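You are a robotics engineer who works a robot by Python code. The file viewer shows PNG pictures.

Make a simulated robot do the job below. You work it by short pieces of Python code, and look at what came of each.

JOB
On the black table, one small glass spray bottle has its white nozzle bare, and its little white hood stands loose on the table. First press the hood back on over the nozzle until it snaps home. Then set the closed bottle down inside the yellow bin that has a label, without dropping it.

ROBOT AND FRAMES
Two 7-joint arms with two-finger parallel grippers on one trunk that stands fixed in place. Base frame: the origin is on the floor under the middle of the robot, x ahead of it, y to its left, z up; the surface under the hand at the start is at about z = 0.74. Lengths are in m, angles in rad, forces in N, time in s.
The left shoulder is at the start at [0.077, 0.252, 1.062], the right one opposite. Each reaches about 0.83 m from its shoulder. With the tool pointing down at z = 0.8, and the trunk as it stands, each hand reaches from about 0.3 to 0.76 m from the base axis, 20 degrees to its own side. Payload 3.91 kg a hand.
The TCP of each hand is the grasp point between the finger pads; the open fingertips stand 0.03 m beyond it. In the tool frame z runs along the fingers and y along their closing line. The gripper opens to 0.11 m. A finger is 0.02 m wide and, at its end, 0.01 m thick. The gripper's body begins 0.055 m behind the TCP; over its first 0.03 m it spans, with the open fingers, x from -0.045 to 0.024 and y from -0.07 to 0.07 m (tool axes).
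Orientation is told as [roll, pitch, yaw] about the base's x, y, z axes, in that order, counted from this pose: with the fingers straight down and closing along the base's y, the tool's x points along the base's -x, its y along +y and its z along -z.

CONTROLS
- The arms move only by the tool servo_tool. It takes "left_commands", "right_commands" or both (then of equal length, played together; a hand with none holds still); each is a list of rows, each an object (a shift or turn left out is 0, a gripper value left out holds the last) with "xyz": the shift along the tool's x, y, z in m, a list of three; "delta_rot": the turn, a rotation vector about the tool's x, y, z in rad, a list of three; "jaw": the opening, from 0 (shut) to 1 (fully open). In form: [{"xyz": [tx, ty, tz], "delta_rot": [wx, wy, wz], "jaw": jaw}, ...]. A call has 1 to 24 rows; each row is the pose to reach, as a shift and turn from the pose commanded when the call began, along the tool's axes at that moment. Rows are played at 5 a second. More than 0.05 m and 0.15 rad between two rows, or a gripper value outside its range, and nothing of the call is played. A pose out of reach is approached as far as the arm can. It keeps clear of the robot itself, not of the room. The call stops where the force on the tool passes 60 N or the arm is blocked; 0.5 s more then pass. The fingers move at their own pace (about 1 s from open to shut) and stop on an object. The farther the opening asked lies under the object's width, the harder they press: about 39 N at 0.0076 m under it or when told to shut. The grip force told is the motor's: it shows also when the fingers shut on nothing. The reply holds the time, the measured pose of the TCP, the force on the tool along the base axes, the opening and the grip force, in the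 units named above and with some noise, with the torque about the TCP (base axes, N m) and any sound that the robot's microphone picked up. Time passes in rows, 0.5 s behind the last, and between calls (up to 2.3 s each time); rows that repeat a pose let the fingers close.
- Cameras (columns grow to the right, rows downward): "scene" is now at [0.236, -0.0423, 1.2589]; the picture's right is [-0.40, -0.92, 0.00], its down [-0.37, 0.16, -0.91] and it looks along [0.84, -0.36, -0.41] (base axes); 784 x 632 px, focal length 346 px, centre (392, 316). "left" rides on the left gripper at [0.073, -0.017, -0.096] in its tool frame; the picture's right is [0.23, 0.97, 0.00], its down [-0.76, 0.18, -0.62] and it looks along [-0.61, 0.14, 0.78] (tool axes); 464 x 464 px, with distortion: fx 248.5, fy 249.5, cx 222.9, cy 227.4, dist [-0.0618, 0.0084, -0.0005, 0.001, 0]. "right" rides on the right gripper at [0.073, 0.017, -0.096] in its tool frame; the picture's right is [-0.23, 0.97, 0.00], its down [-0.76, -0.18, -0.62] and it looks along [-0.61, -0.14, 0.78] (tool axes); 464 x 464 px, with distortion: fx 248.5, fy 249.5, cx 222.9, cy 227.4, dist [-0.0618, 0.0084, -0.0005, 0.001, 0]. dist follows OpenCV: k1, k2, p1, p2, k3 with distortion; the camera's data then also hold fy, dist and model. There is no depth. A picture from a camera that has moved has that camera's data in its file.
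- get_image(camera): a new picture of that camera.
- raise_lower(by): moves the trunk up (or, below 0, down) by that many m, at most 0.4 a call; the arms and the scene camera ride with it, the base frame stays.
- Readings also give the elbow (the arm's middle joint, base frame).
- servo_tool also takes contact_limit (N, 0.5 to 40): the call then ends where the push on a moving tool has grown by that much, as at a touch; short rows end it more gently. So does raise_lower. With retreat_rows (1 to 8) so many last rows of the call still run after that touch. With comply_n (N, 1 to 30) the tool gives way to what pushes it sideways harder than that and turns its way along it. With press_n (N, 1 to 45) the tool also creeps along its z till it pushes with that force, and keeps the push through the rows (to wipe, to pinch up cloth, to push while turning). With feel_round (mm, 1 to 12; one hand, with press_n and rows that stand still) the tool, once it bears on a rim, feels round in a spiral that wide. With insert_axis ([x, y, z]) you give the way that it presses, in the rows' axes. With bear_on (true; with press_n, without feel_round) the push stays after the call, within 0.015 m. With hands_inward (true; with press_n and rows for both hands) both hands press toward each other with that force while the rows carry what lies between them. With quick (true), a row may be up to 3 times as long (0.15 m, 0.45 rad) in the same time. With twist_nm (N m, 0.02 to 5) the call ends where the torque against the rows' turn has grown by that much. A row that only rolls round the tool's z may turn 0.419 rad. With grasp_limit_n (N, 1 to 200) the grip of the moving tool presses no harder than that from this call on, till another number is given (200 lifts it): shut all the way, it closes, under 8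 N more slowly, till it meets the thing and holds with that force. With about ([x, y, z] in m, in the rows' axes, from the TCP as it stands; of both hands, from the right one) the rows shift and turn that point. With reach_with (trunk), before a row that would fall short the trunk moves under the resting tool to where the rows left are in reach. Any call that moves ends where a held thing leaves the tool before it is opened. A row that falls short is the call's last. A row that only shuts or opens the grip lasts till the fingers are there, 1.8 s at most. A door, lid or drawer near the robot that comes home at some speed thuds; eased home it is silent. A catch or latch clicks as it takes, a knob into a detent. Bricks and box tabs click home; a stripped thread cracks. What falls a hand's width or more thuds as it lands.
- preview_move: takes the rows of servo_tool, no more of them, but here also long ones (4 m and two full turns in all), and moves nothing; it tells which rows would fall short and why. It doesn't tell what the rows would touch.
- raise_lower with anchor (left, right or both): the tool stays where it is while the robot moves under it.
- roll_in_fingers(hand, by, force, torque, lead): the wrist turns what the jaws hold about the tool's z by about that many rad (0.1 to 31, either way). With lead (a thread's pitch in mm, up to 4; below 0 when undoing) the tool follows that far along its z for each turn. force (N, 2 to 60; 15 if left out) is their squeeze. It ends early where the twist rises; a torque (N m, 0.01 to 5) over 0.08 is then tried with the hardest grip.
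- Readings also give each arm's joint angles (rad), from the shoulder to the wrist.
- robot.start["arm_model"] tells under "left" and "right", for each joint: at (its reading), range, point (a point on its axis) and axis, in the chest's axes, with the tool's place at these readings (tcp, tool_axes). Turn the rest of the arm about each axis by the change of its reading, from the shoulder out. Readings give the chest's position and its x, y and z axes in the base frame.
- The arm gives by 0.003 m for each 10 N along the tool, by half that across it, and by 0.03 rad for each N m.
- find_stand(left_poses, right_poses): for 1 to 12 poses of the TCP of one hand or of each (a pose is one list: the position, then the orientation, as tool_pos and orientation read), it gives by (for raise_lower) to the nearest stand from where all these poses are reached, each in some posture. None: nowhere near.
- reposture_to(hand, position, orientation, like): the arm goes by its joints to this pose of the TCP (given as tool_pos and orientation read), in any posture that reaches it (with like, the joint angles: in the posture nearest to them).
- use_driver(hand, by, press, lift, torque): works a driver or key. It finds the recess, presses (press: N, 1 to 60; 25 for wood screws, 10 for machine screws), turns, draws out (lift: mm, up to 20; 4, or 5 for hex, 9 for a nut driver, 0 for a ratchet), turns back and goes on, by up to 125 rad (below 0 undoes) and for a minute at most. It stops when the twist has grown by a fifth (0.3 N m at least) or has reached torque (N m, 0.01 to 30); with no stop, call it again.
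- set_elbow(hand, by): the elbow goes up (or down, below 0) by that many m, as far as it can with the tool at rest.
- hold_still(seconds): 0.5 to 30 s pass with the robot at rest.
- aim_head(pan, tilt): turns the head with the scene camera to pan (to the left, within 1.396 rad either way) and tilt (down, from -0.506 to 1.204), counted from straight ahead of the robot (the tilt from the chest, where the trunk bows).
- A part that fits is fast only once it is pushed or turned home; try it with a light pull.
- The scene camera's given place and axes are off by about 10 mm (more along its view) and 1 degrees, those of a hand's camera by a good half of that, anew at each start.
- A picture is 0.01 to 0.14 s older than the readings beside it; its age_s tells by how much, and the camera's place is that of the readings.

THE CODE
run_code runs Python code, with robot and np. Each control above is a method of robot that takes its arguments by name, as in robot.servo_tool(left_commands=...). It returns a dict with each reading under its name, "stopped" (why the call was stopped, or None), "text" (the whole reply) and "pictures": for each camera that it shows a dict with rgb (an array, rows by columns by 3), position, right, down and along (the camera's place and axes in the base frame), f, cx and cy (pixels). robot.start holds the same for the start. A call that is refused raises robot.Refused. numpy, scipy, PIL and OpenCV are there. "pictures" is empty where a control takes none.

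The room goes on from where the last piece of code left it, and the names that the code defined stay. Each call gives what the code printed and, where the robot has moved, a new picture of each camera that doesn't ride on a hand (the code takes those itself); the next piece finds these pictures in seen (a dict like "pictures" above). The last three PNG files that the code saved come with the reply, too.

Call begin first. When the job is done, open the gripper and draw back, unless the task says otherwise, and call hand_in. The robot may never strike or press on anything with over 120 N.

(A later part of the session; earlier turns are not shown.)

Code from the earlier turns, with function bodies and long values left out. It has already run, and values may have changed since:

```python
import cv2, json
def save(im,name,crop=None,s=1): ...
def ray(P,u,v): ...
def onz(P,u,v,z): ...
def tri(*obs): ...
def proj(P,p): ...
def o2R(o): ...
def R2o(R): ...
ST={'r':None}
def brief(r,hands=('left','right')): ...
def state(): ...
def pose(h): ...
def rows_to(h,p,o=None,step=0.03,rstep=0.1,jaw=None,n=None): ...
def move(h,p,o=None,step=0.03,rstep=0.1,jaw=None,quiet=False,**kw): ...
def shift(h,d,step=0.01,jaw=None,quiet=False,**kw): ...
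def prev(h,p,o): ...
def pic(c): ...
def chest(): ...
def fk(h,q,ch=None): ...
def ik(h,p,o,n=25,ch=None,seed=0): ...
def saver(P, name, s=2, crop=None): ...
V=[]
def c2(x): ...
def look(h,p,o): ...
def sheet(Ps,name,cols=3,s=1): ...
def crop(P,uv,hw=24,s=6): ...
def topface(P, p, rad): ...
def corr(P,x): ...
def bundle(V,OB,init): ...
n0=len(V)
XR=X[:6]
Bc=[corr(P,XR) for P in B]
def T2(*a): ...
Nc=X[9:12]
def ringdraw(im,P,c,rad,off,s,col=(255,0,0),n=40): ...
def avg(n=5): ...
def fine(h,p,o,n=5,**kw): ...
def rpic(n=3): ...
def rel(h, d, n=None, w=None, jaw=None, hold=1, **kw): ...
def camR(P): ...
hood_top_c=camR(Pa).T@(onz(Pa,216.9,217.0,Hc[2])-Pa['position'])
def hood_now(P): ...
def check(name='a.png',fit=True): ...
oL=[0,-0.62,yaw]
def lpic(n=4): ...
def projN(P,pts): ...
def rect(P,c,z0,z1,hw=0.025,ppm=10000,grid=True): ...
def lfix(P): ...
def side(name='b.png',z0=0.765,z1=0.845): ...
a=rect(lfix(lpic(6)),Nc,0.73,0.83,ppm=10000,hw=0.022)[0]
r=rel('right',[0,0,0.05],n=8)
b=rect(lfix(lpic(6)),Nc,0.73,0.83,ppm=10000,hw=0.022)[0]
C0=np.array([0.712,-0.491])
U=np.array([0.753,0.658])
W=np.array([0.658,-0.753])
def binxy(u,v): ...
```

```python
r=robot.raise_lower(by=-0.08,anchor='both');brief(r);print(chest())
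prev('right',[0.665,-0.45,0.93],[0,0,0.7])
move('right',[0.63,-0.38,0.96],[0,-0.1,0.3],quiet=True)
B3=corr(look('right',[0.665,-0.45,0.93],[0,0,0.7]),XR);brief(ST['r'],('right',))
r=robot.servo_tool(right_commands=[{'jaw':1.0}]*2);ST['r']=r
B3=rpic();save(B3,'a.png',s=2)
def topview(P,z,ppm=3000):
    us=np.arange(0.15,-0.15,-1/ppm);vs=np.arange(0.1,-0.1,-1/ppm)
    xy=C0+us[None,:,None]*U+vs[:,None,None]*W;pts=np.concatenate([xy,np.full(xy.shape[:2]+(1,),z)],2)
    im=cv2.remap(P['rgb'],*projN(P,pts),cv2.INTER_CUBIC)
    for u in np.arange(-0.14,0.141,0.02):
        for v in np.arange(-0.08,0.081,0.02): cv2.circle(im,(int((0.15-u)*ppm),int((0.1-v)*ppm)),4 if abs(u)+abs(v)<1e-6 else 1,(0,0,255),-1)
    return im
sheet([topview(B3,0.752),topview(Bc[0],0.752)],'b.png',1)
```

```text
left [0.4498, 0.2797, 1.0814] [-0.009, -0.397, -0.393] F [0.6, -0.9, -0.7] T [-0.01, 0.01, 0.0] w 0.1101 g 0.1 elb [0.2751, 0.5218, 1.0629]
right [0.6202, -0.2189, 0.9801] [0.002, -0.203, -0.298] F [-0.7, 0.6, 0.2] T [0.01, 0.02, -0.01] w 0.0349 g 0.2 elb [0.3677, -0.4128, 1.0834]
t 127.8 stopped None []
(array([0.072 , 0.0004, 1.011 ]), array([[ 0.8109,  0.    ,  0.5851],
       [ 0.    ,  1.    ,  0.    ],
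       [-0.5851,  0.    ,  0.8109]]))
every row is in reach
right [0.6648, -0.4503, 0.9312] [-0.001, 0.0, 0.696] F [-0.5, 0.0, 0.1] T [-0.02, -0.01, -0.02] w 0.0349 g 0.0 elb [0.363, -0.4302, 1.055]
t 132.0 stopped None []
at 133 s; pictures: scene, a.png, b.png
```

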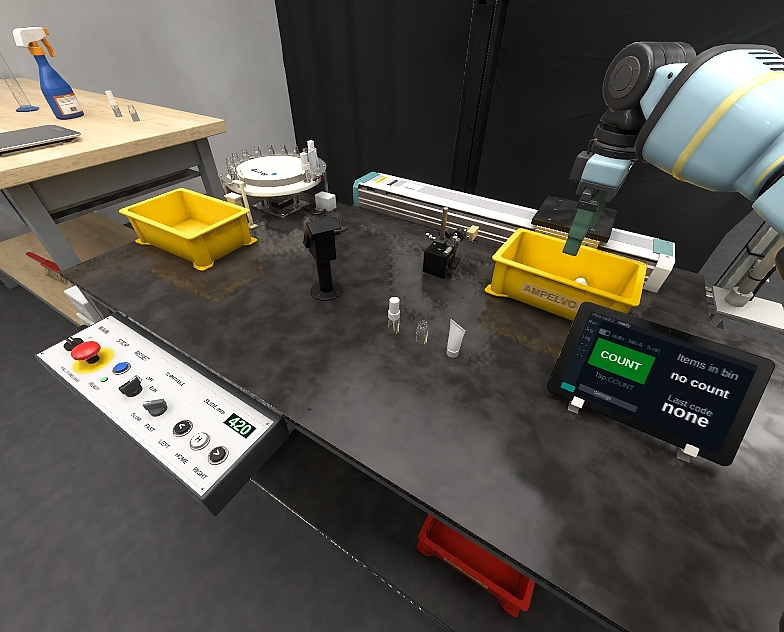

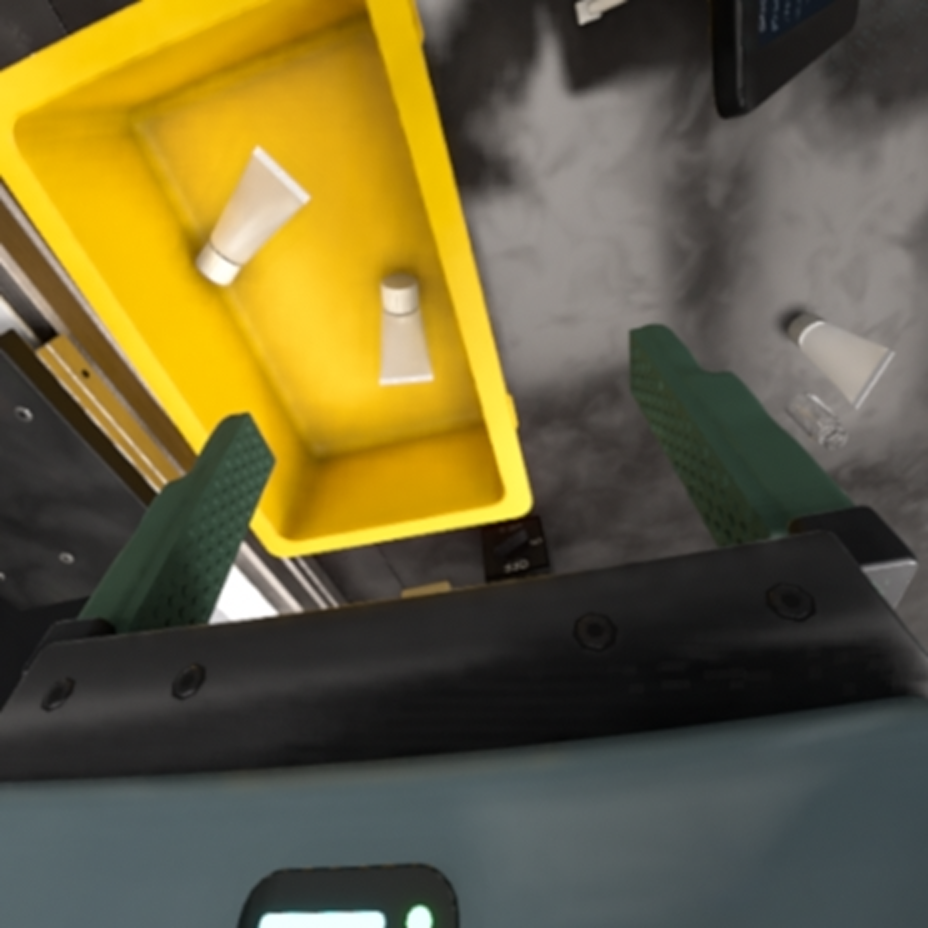

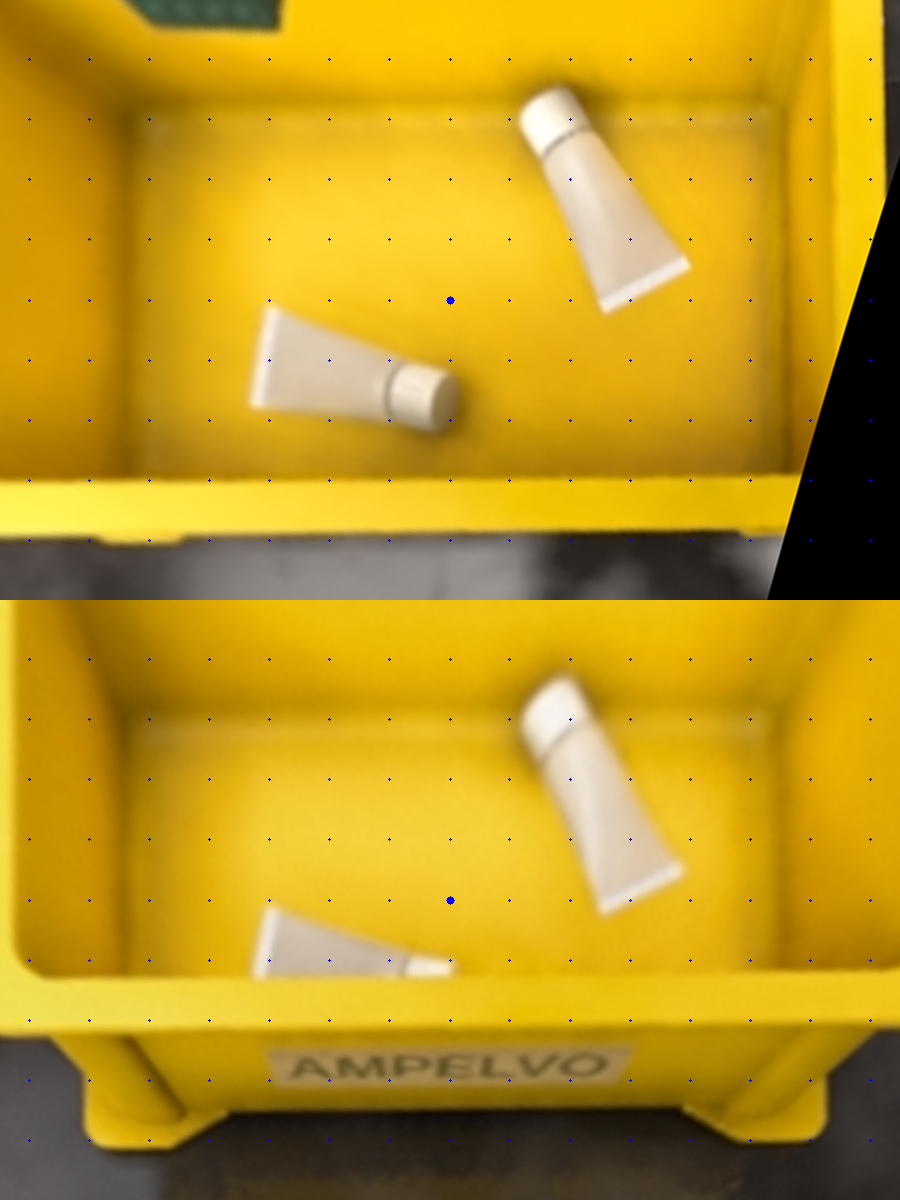

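```python
print('tablet corner',tri((B3,c2(727),c2(113)),(Bc[2],c2(55),c2(275))))
print('vial top',tri((corr(V[n0+2],XR),98.7,108.3),(corr(V[7],XR),189,71)))
print('tube top',tri((B3,c2(893),c2(353)),(corr(V[9],XR),27,133)),tri((B3,c2(857),c2(406)),(corr(V[9],XR),69,171)))
TILT=0.3
oG=[0,-TILT,0.15];zt=o2R(oG)[:,2]
move('right',[0.63,-0.36,0.96],[0,-0.1,0.3],quiet=True,jaw=0.38)
move('right',[0.63,-0.18,0.93],oG,quiet=True)
G=np.array([Nc[0],Nc[1],0.779]);pG=G-zt*0.018
move('right',pG-zt*0.06,oG,step=0.02)
P=rpic();Ht=np.array([Nc[0],Nc[1],0.8105]);t=topface(P,Ht,0.0082);print(t[:3],onz(P,*t[0],Ht[2]))
save(P,'a.png',(110,90,330,310),4)
```

```text
tablet corner (array([ 0.5659, -0.4027,  0.8534]), [0.0003, 0.0003])
vial top (array([ 0.6449, -0.1842,  0.7828]), [0.0009, 0.0009])
tube top (array([ 0.5916, -0.232 ,  0.8087]), [0.0016, 0.0016]) (array([ 0.6218, -0.221 ,  0.8083]), [0.0012, 0.0012])
right [0.66, -0.1458, 0.8547] [0.002, -0.298, 0.153] F [-0.4, -0.2, -0.9] T [0.02, -0.02, 0.0] w 0.0416 g 0.0 elb [0.3946, -0.3788, 1.0083]
t 138.7 stopped None ["right joints allow a turn about the tool's z of: [2.269, -3.665]"]
(array([223.7802, 196.53  ]), np.float64(1.0332811377247637), np.float64(8.62717342376709)) [ 0.6835 -0.1416  0.8105]
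at 139 s; pictures: scene, a.png
```

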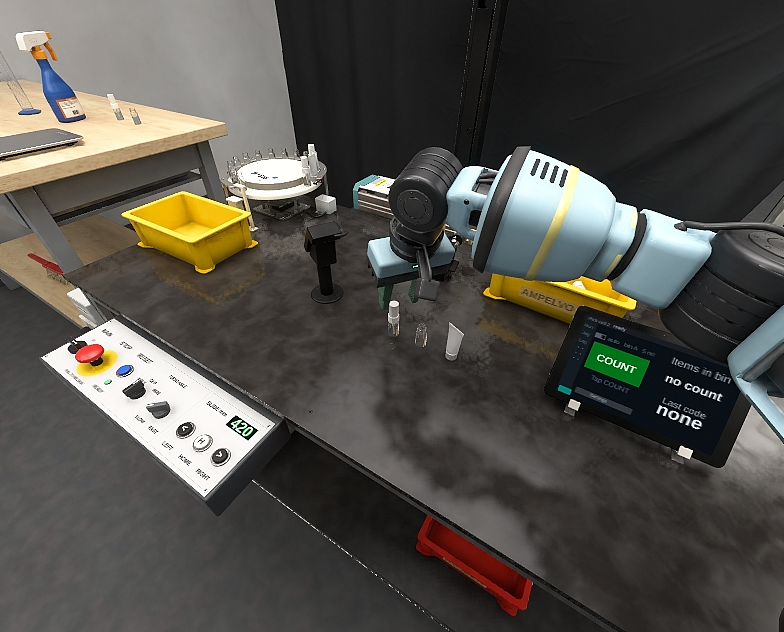

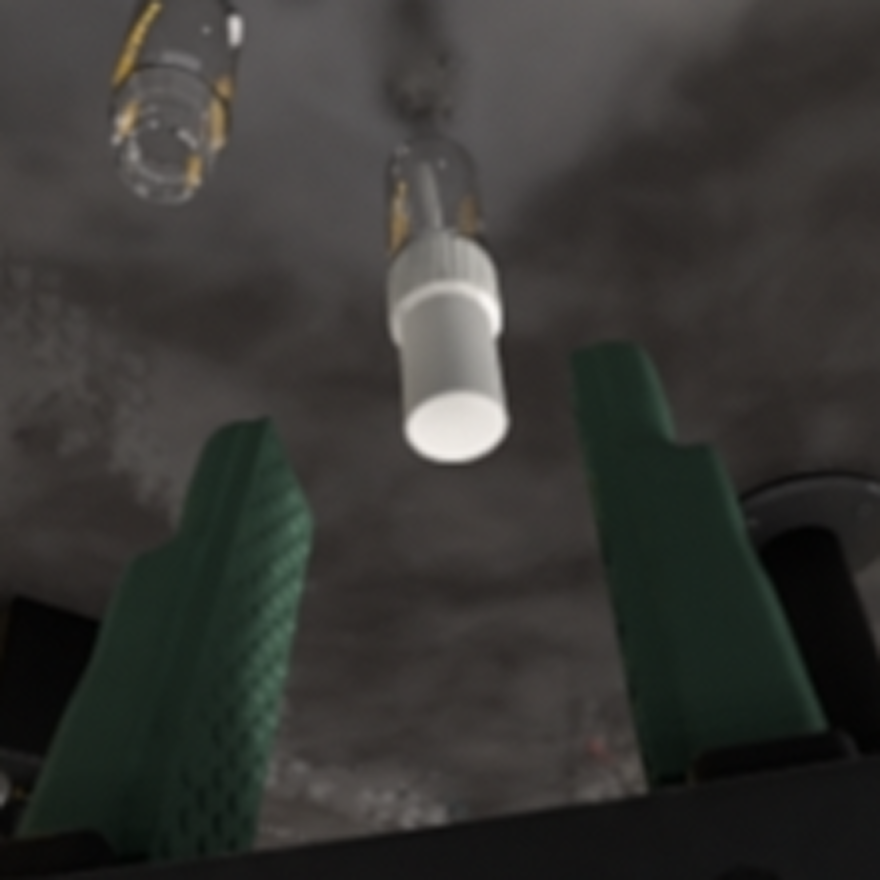

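```python
G=np.array([0.6835,-0.1425,0.779]);pG=G-zt*0.018
def lateral():
    P=rpic();t=topface(P,np.array([G[0],G[1],0.8105]),0.0082);top=onz(P,*t[0],0.8105)
    mid=P['position']+camR(P)@hood_top_c;e=(top-mid)@P['R'][:,1]
    print('top',top,t[1:3],'offset along tool y',round(e,4),'in tool',P['R'].T@(top-P['tcp']));return P,e
move('right',pG,oG,step=0.008,contact_limit=3)
P,e=lateral()
if abs(e)>0.0005:
    rel('right',P['R'][:,1]*e,n=2,hold=2);P,e=lateral()
save(P,'a.png',(110,110,330,330),4)
```

```text
right [0.6787, -0.1425, 0.7953] [-0.002, -0.295, 0.151] F [0.1, -0.5, 0.2] T [0.01, 0.0, 0.01] w 0.0416 g 0.1 elb [0.3989, -0.3596, 0.986]
t 141.7 stopped None ["right joints allow a turn about the tool's z of: [3.142, -3.665]"]
top [ 0.6864 -0.1425  0.8105] (np.float64(1.026085007786085), np.float64(7.085103511810303)) offset along tool y 0.0003 in tool [-0.0117 -0.0012 -0.0123]
at 142 s; pictures: scene, a.png
```

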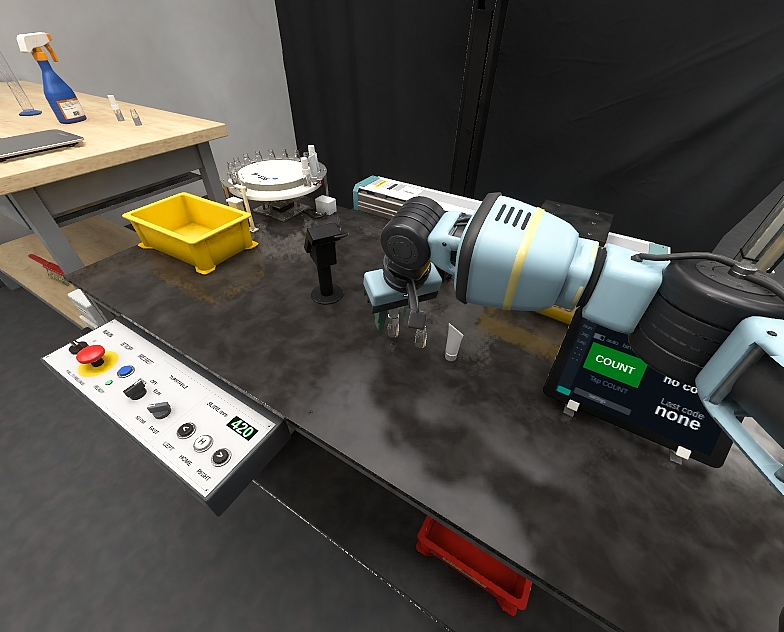

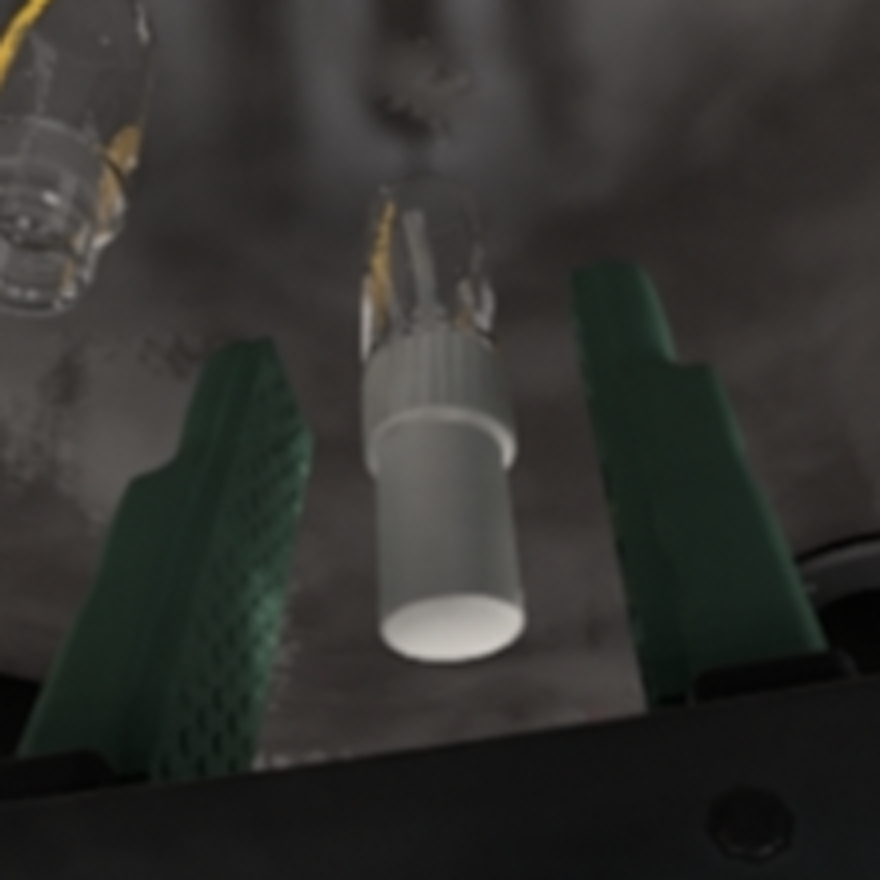

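```python
Pg0=rpic()
r=robot.servo_tool(right_commands=[{'jaw':0.25},{'jaw':0.25}]);brief(r,('right',))
r=robot.servo_tool(right_commands=[{'jaw':0.0}]*5,grasp_limit_n=20);brief(r,('right',))
Pg1=rpic();gp,gR=pose('right')
rel('right',[0,0,0.02],n=5)
rel('right',[0,0,0.12],n=8)
Pg2=rpic()
sheet([x['rgb'][130:300,160:290] for x in(Pg0,Pg1,Pg2)],'a.png',3,4)
```

```text
right [0.6786, -0.143, 0.7953] [0.0, -0.295, 0.151] F [-0.3, -1.0, 0.2] T [0.01, 0.01, -0.01] w 0.0277 g 0.0 elb [0.3971, -0.3617, 0.9805]
t 142.6 stopped None ["right joints allow a turn about the tool's z of: [3.142, -3.665]"]
right [0.6786, -0.1429, 0.7952] [0.0, -0.295, 0.151] F [0.1, -0.1, 0.1] T [0.01, 0.05, -0.01] w 0.0189 g 19.4 elb [0.3975, -0.3581, 0.9802]
t 144.2 stopped None ["right joints allow a turn about the tool's z of: [3.142, -3.665]"]
right [0.6788, -0.1435, 0.8148] [-0.002, -0.299, 0.153] F [-0.3, 0.3, -0.7] T [-0.02, 0.0, -0.03] w 0.0189 g 19.2 elb [0.3973, -0.359, 0.9894]
t 145.5 stopped None ["right joints allow a turn about the tool's z of: [2.269, -3.665]"]
right [0.6767, -0.1421, 0.935] [-0.003, -0.296, 0.152] F [-0.3, -0.6, -0.1] T [0.01, -0.03, 0.0] w 0.0189 g 19.8 elb [0.403, -0.3547, 1.0491]
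t 147.5 stopped None ["right joints allow a turn about the tool's z of: [2.269, -3.665]"]
at 148 s; pictures: scene, a.png
```

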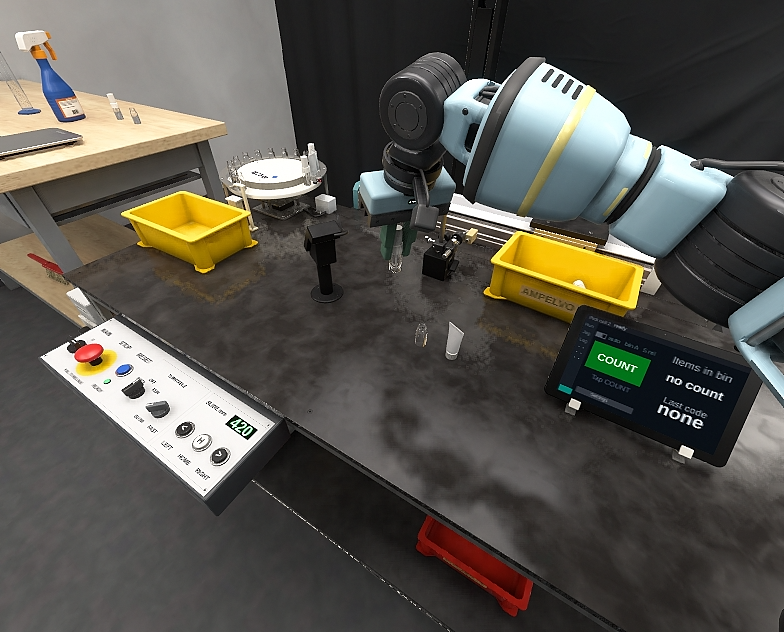

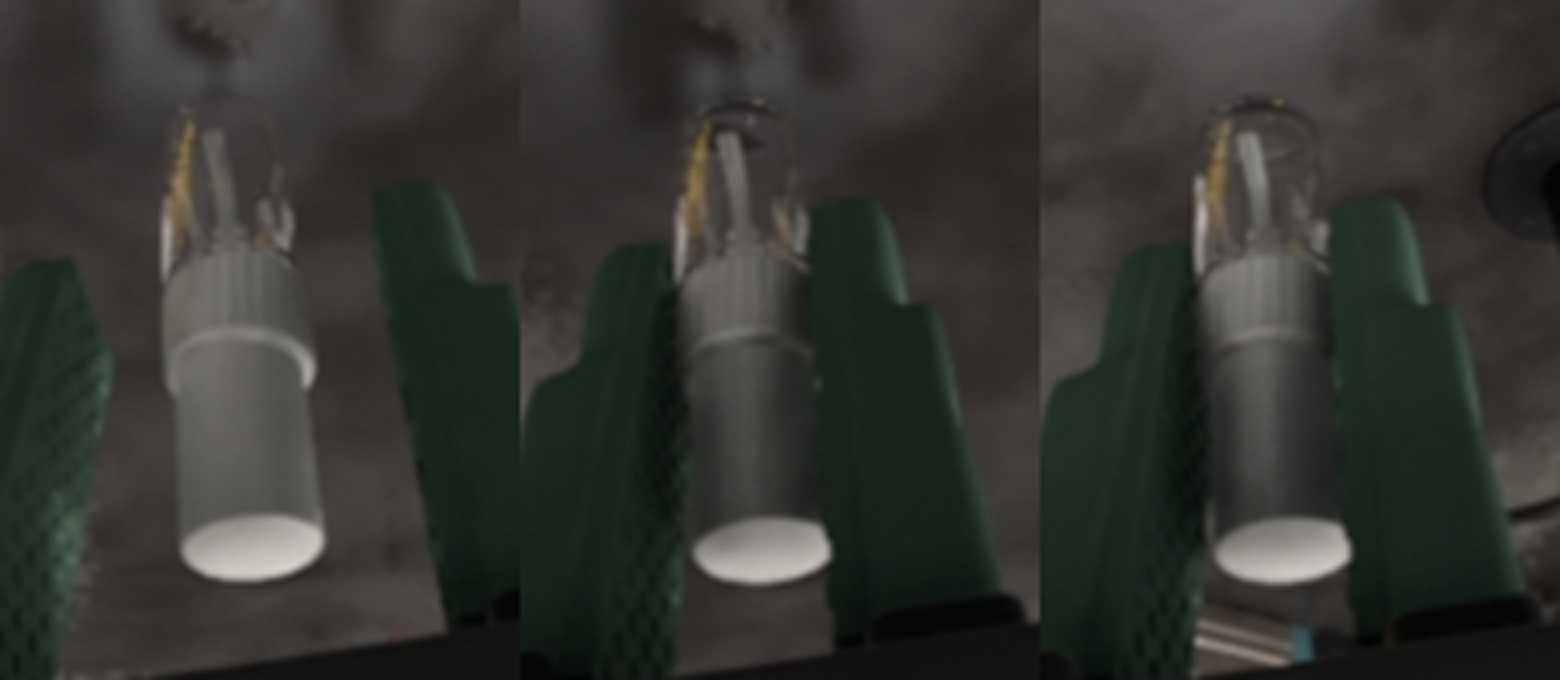

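```python
yawB=-0.85;oB=[0,-0.296,yawB];tgt=binxy(-0.003,0.012);xyB=tgt-0.0055*np.array([np.cos(yawB),np.sin(yawB)]);print(tgt,xyB)
move('right',[0.68,-0.32,0.94],[0,-0.296,-0.35],step=0.02,rstep=0.06,quiet=True)
move('right',[*xyB,0.93],oB,step=0.02,rstep=0.06)
print(ST['r']['right_joint angles'],chest()[0])
prev('right',[*xyB,0.795],oB)
P=rpic();im=cv2.resize(P['rgb'],None,fx=2,fy=2,interpolation=cv2.INTER_CUBIC)
ringdraw(im,P,[*tgt,0.747],0.01,np.zeros(2),2);save(im,'a.png')
```

```text
[ 0.7176 -0.502 ] [ 0.714  -0.4979]
right [0.7152, -0.4984, 0.932] [-0.008, -0.301, -0.849] F [0.4, 0.3, -0.5] T [-0.05, 0.0, -0.04] w 0.0189 g 19.4 elb [0.38, -0.4007, 1.0584]
t 152.3 stopped None ["right joints allow a turn about the tool's z of: [2.269, -3.665]"]
[2.29, 0.546, -1.403, 0.468, 1.201, -1.546, 0.749] [ 0.0679 -0.0004  1.0333]
every row is in reach
at 152 s; pictures: scene, a.png
```

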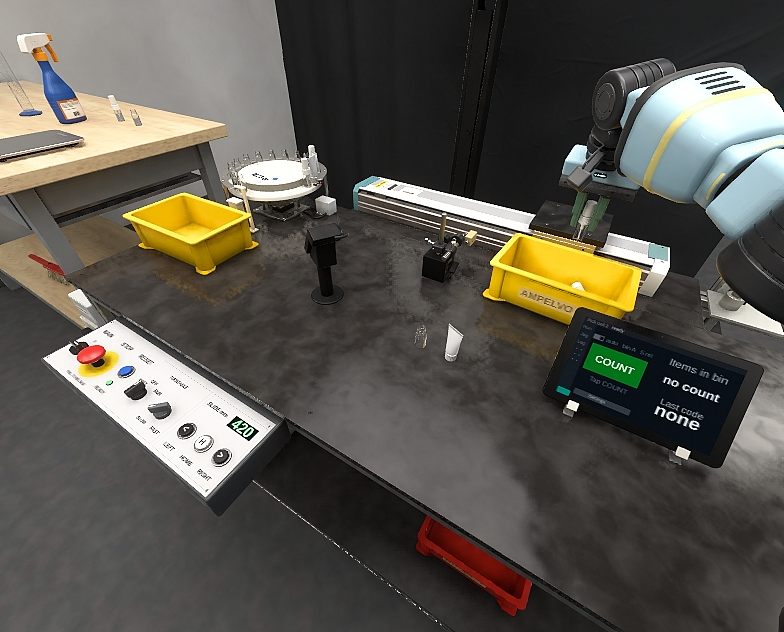

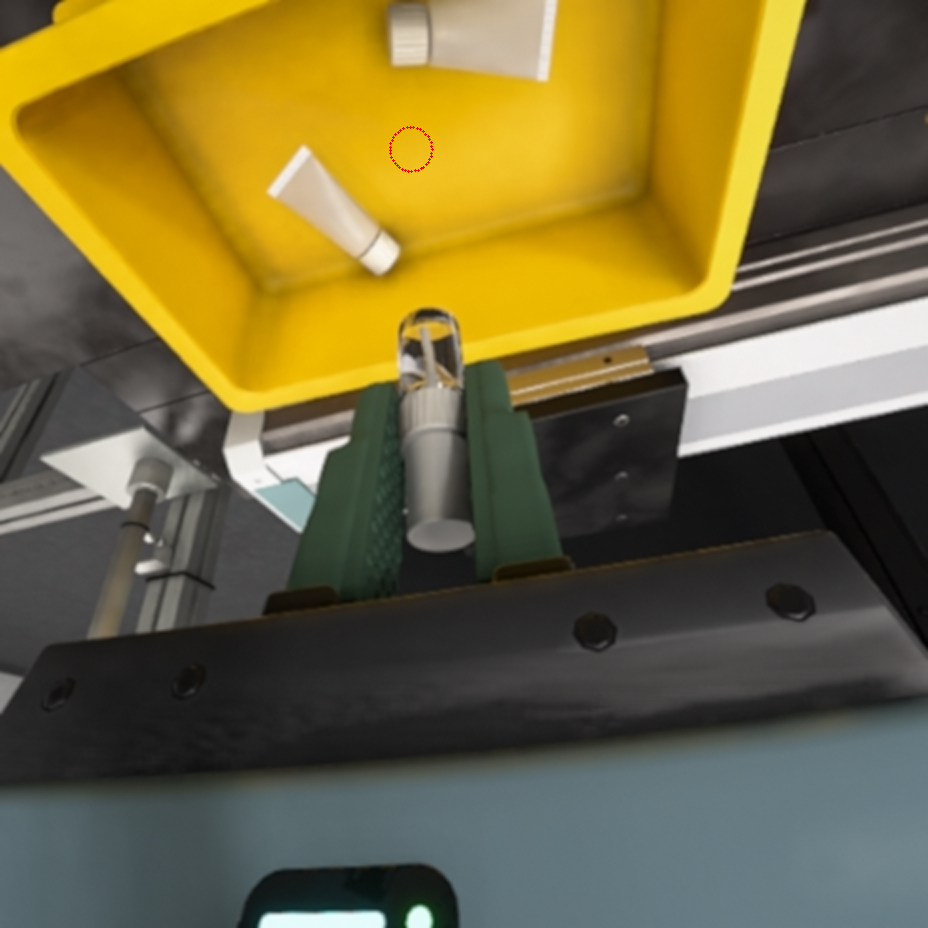

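```python
move('right',[*xyB,0.87],oB,step=0.01,contact_limit=4)
move('right',[*xyB,0.825],oB,step=0.006,contact_limit=3)
print(ST['r']['right_joint angles'],chest()[0])
P=rpic();im=cv2.resize(P['rgb'],None,fx=2,fy=2,interpolation=cv2.INTER_CUBIC)
ringdraw(im,P,[*tgt,0.747],0.01,np.zeros(2),2);save(im,'a.png')
save(pic('scene'),'b.png',(470,130,784,400),3)
```

```text
right [0.7144, -0.4984, 0.8691] [0.006, -0.292, -0.847] F [0.8, -0.3, 0.3] T [-0.01, -0.03, 0.0] w 0.0189 g 19.3 elb [0.3738, -0.4219, 1.0271]
t 155.2 stopped None ["right joints allow a turn about the tool's z of: [2.094, -3.84]"]
right [0.7126, -0.4966, 0.8241] [0.0, -0.296, -0.852] F [0.3, 0.1, -0.2] T [-0.02, 0.02, 0.0] w 0.0189 g 19.6 elb [0.3725, -0.4231, 1.0038]
t 157.4 stopped None ["right joints allow a turn about the tool's z of: [2.094, -3.84]"]
[2.108, 0.628, -1.431, 0.625, 1.234, -1.391, 0.864] [0.0685 0.0006 1.0313]
at 157 s; pictures: scene, a.png, b.png
```

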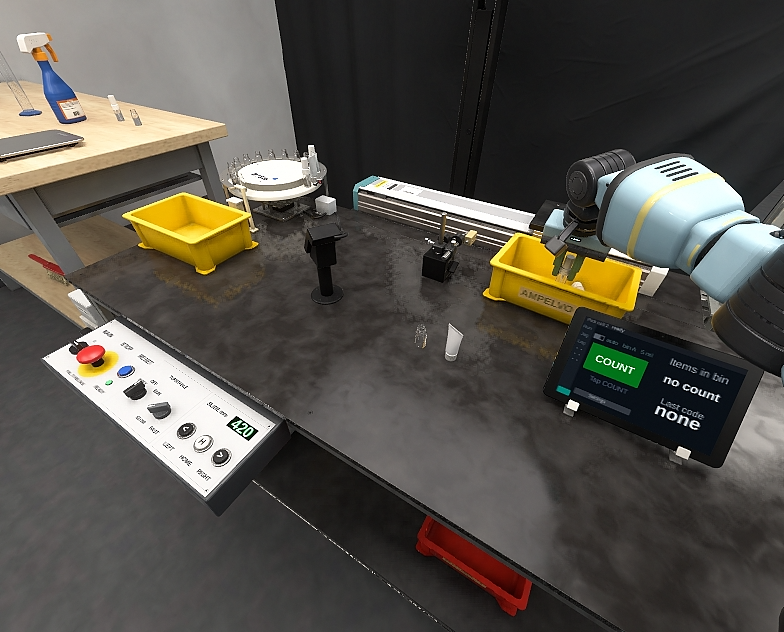

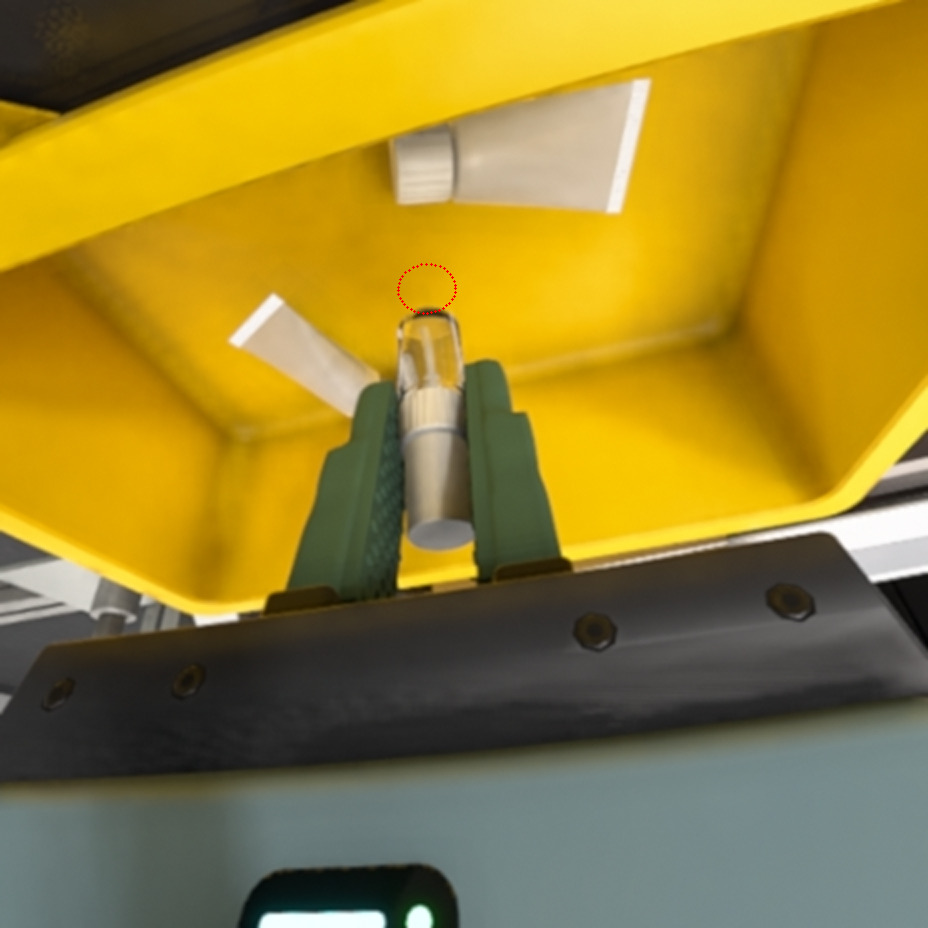

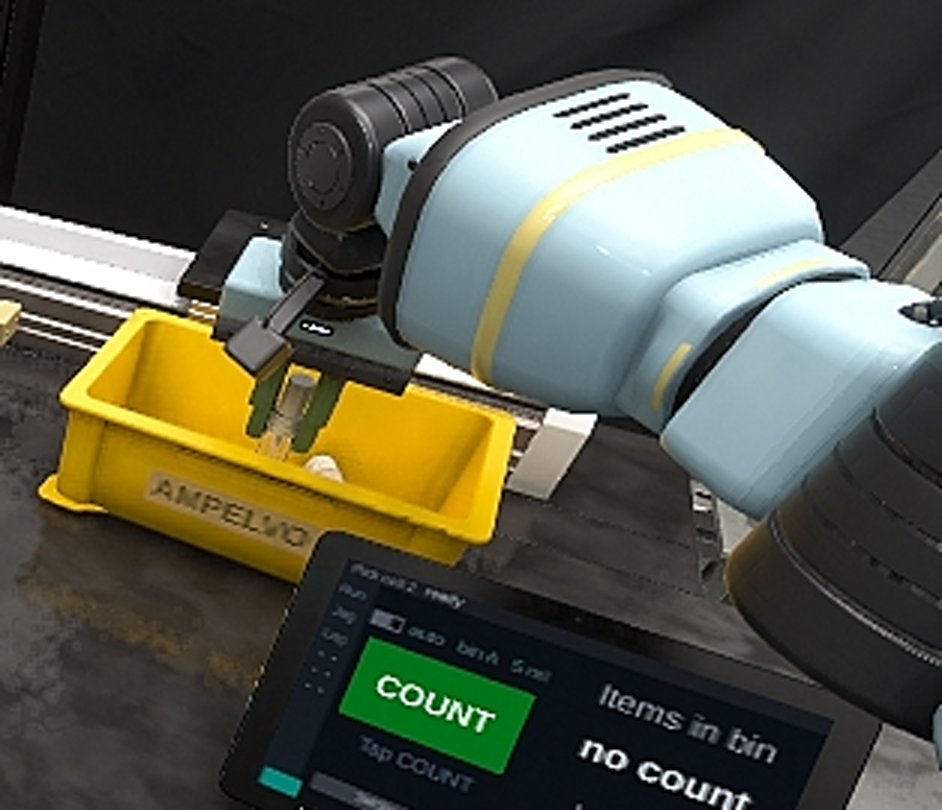

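```python
r=rel('right',[0,0,-0.012],n=6,contact_limit=2.5,hold=1)
if not r['stopped']:
    r=rel('right',[0,0,-0.019],n=20,contact_limit=2.2,hold=2)
r=robot.hold_still(seconds=2);brief(r,('right',))
Pd=rpic();save(Pd,'a.png',s=2)
sheet([x['rgb'][130:300,160:290] for x in(Pg2,Pd)],'b.png',2,4)
```

```text
right [0.7144, -0.4974, 0.8121] [-0.001, -0.297, -0.855] F [-0.9, 1.1, -0.3] T [0.03, 0.04, -0.01] w 0.0189 g 19.7 elb [0.3693, -0.4215, 0.9977]
t 159.0 stopped None ["right joints allow a turn about the tool's z of: [2.094, -3.84]"]
right [0.7138, -0.4966, 0.8] [-0.002, -0.295, -0.854] F [0.2, -0.2, 0.5] T [-0.01, 0.02, -0.01] w 0.0189 g 19.5 elb [0.368, -0.4221, 0.9898]
t 162.7 stopped stopped in row 16 (right hand): the force on the tool changed by as much as was asked; the commanded pose now lies on the row's line, as far along as the tool got ["right joints allow a turn about the tool's z of: [2.094, -3.84]", "stopped in row 16 (right hand): the force on the tool changed by as much as was asked; the commanded pose now lies on the row's line, as far along as the tool got"]
right [0.7139, -0.4966, 0.8] [-0.002, -0.295, -0.854] F [-0.1, 0.3, 0.1] T [-0.01, -0.02, -0.01] w 0.0189 g 19.5 elb [0.3708, -0.4234, 0.9938]
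t 164.7 stopped None []
at 165 s; pictures: scene, a.png, b.png
```

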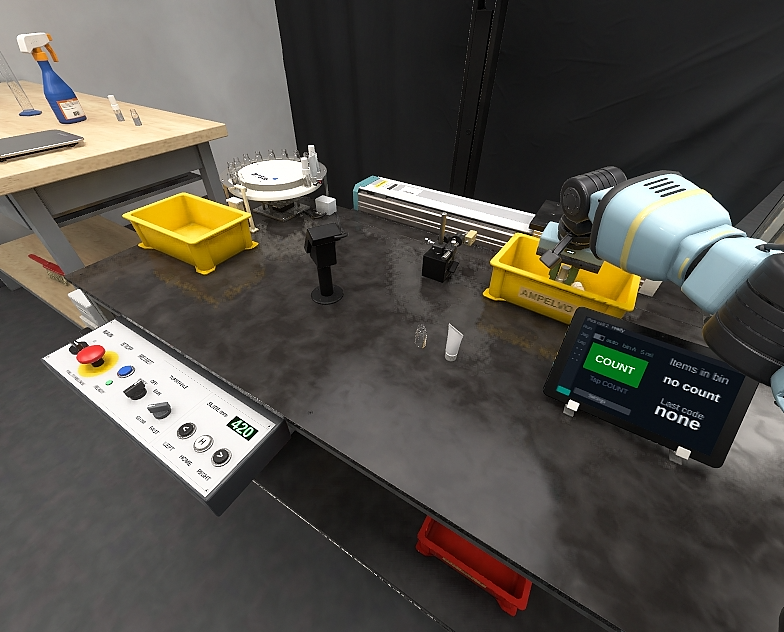

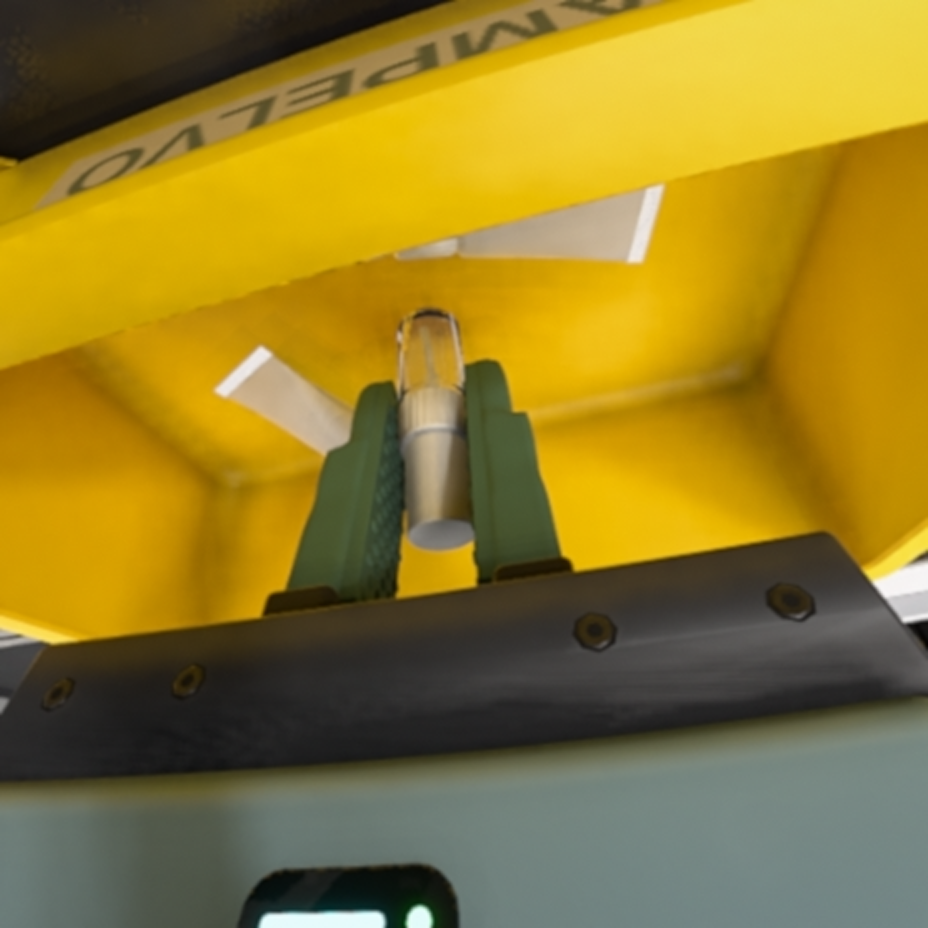

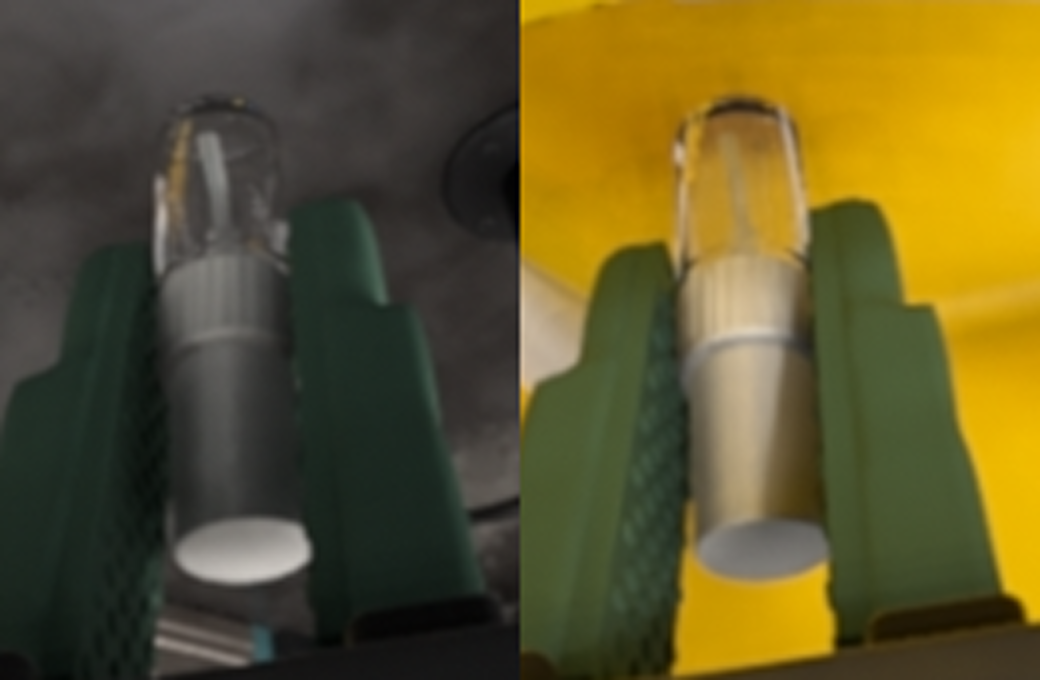

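```python
r=rel('right',[0,0,-0.001],n=3,contact_limit=5,hold=3)
r=robot.hold_still(seconds=2);brief(r,('right',))
```

```text
right [0.7138, -0.4965, 0.7999] [-0.001, -0.297, -0.854] F [0.7, -0.1, 3.7] T [0.0, 0.0, 0.0] w 0.0189 g 20.2 elb [0.3717, -0.4235, 0.9944]
t 166.1 stopped None ["right joints allow a turn about the tool's z of: [2.094, -3.84]"]
right [0.7138, -0.4964, 0.7999] [-0.001, -0.297, -0.854] F [0.0, -0.5, 3.1] T [0.0, -0.02, -0.02] w 0.0189 g 19.6 elb [0.3717, -0.4235, 0.9944]
t 168.1 stopped None []
at 168 s; pictures: scene
```

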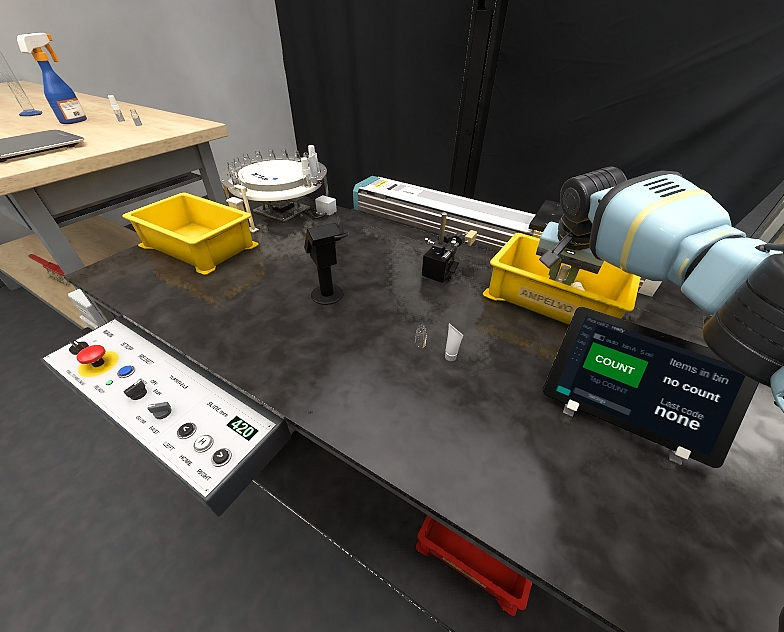

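```python
r=rel('right',[0,0,0.0006],n=2,hold=2)
r=robot.servo_tool(right_commands=[{'jaw':0.215}]*3+[{'jaw':0.28}]*2+[{'jaw':0.40}]*2);brief(r,('right',))
r=robot.hold_still(seconds=1);ST['r']=r
Pe=rpic();save(Pe,'a.png',(100,100,340,340),3)
```

```text
right [0.7138, -0.4964, 0.8] [-0.001, -0.297, -0.854] F [0.9, -0.8, 2.8] T [-0.02, -0.05, 0.0] w 0.0189 g 19.6 elb [0.3717, -0.4235, 0.9944]
t 169.0 stopped None ["right joints allow a turn about the tool's z of: [2.094, -3.84]"]
right [0.7135, -0.4971, 0.7987] [-0.003, -0.297, -0.854] F [1.1, 0.0, 0.2] T [0.01, -0.01, 0.02] w 0.044 g 0.0 elb [0.3674, -0.4215, 0.995]
t 171.2 stopped None ["right joints allow a turn about the tool's z of: [2.094, -3.84]"]
at 172 s; pictures: scene, a.png
```

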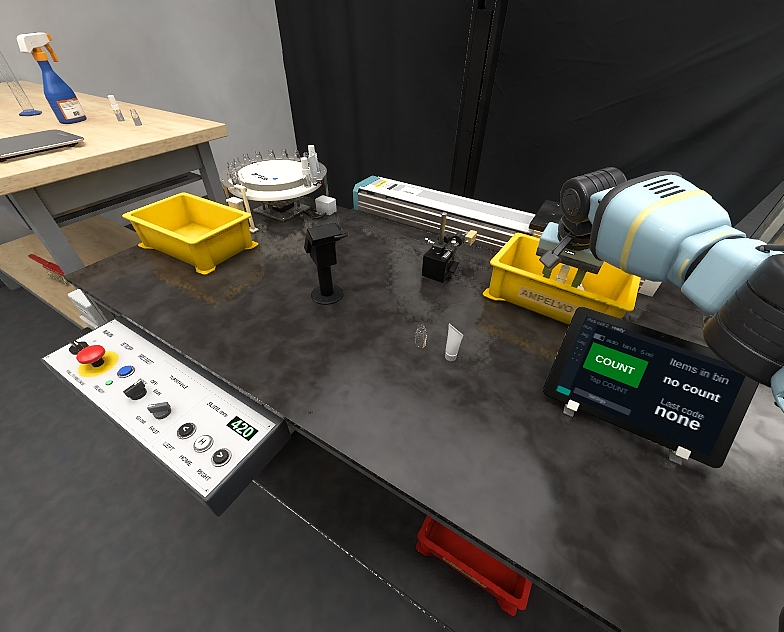

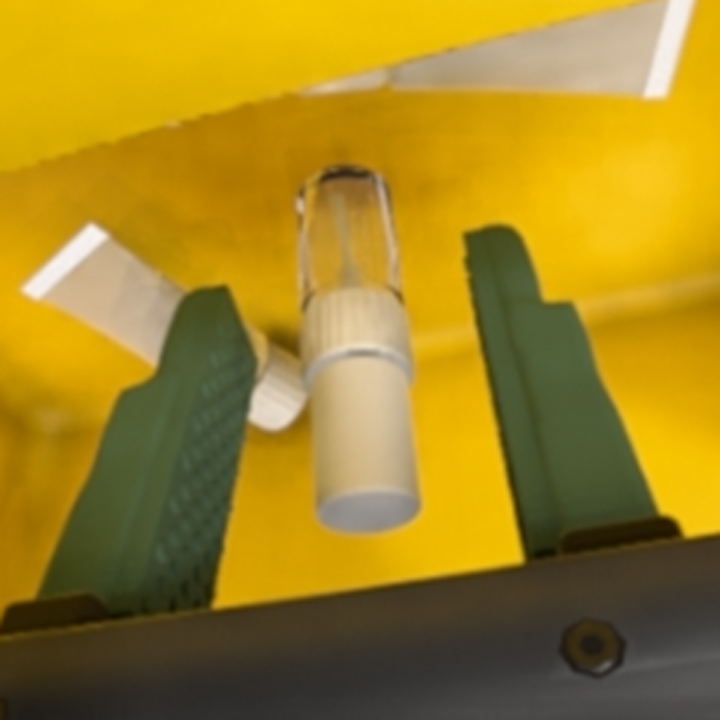

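```python
rel('right',[0,0,0.06],n=12)
Pf=rpic();save(Pf,'a.png',s=2)
rel('right',[0,0,0.06],n=6)
move('right',[0.65,-0.44,0.97],[0,-0.25,-0.75],jaw=1.0)
Ph=rpic();save(Ph,'b.png',s=2)
move('right',[0.48,-0.36,1.03],[0,-0.2,-0.4])
r=robot.hold_still(seconds=3);brief(r)
Sf=pic('scene');save(Sf,'c.png',(380,190,680,400),3.5)
```

```text
right [0.7139, -0.4969, 0.8612] [-0.001, -0.297, -0.854] F [0.2, 0.0, -0.7] T [0.02, -0.02, 0.04] w 0.044 g 0.1 elb [0.3698, -0.4211, 1.0181]
t 175.2 stopped None ["right joints allow a turn about the tool's z of: [2.094, -3.84]"]
right [0.713, -0.4975, 0.9205] [-0.001, -0.297, -0.854] F [0.1, -0.1, 0.2] T [0.0, 0.0, -0.01] w 0.044 g 0.0 elb [0.3771, -0.4106, 1.0481]
t 177.0 stopped None ["right joints allow a turn about the tool's z of: [2.269, -3.665]"]
right [0.6512, -0.4401, 0.968] [-0.003, -0.248, -0.754] F [0.2, 0.5, 0.6] T [0.0, -0.03, 0.0] w 0.11 g 0.0 elb [0.3321, -0.4745, 1.0518]
t 178.3 stopped None ["right joints allow a turn about the tool's z of: [1.92, -4.014]"]
right [0.4814, -0.3605, 1.0315] [-0.002, -0.208, -0.395] F [0.7, 0.2, -0.8] T [0.01, 0.0, 0.03] w 0.11 g 0.1 elb [0.2601, -0.5321, 1.0559]
t 180.3 stopped None ["right joints allow a turn about the tool's z of: [1.745, -4.189]"]
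left [0.4497, 0.2798, 1.081] [-0.009, -0.399, -0.391] F [1.1, 0.1, 0.1] T [0.02, 0.02, 0.0] w 0.1101 g 0.0 elb [0.278, 0.5204, 1.0611]
right [0.4815, -0.3604, 1.0315] [-0.002, -0.206, -0.395] F [-0.4, -0.5, 0.2] T [-0.03, 0.0, 0.01] w 0.11 g 0.0 elb [0.2601, -0.5321, 1.0559]
t 183.3 stopped None []
at 183 s; pictures: scene, a.png, b.png, c.png
```

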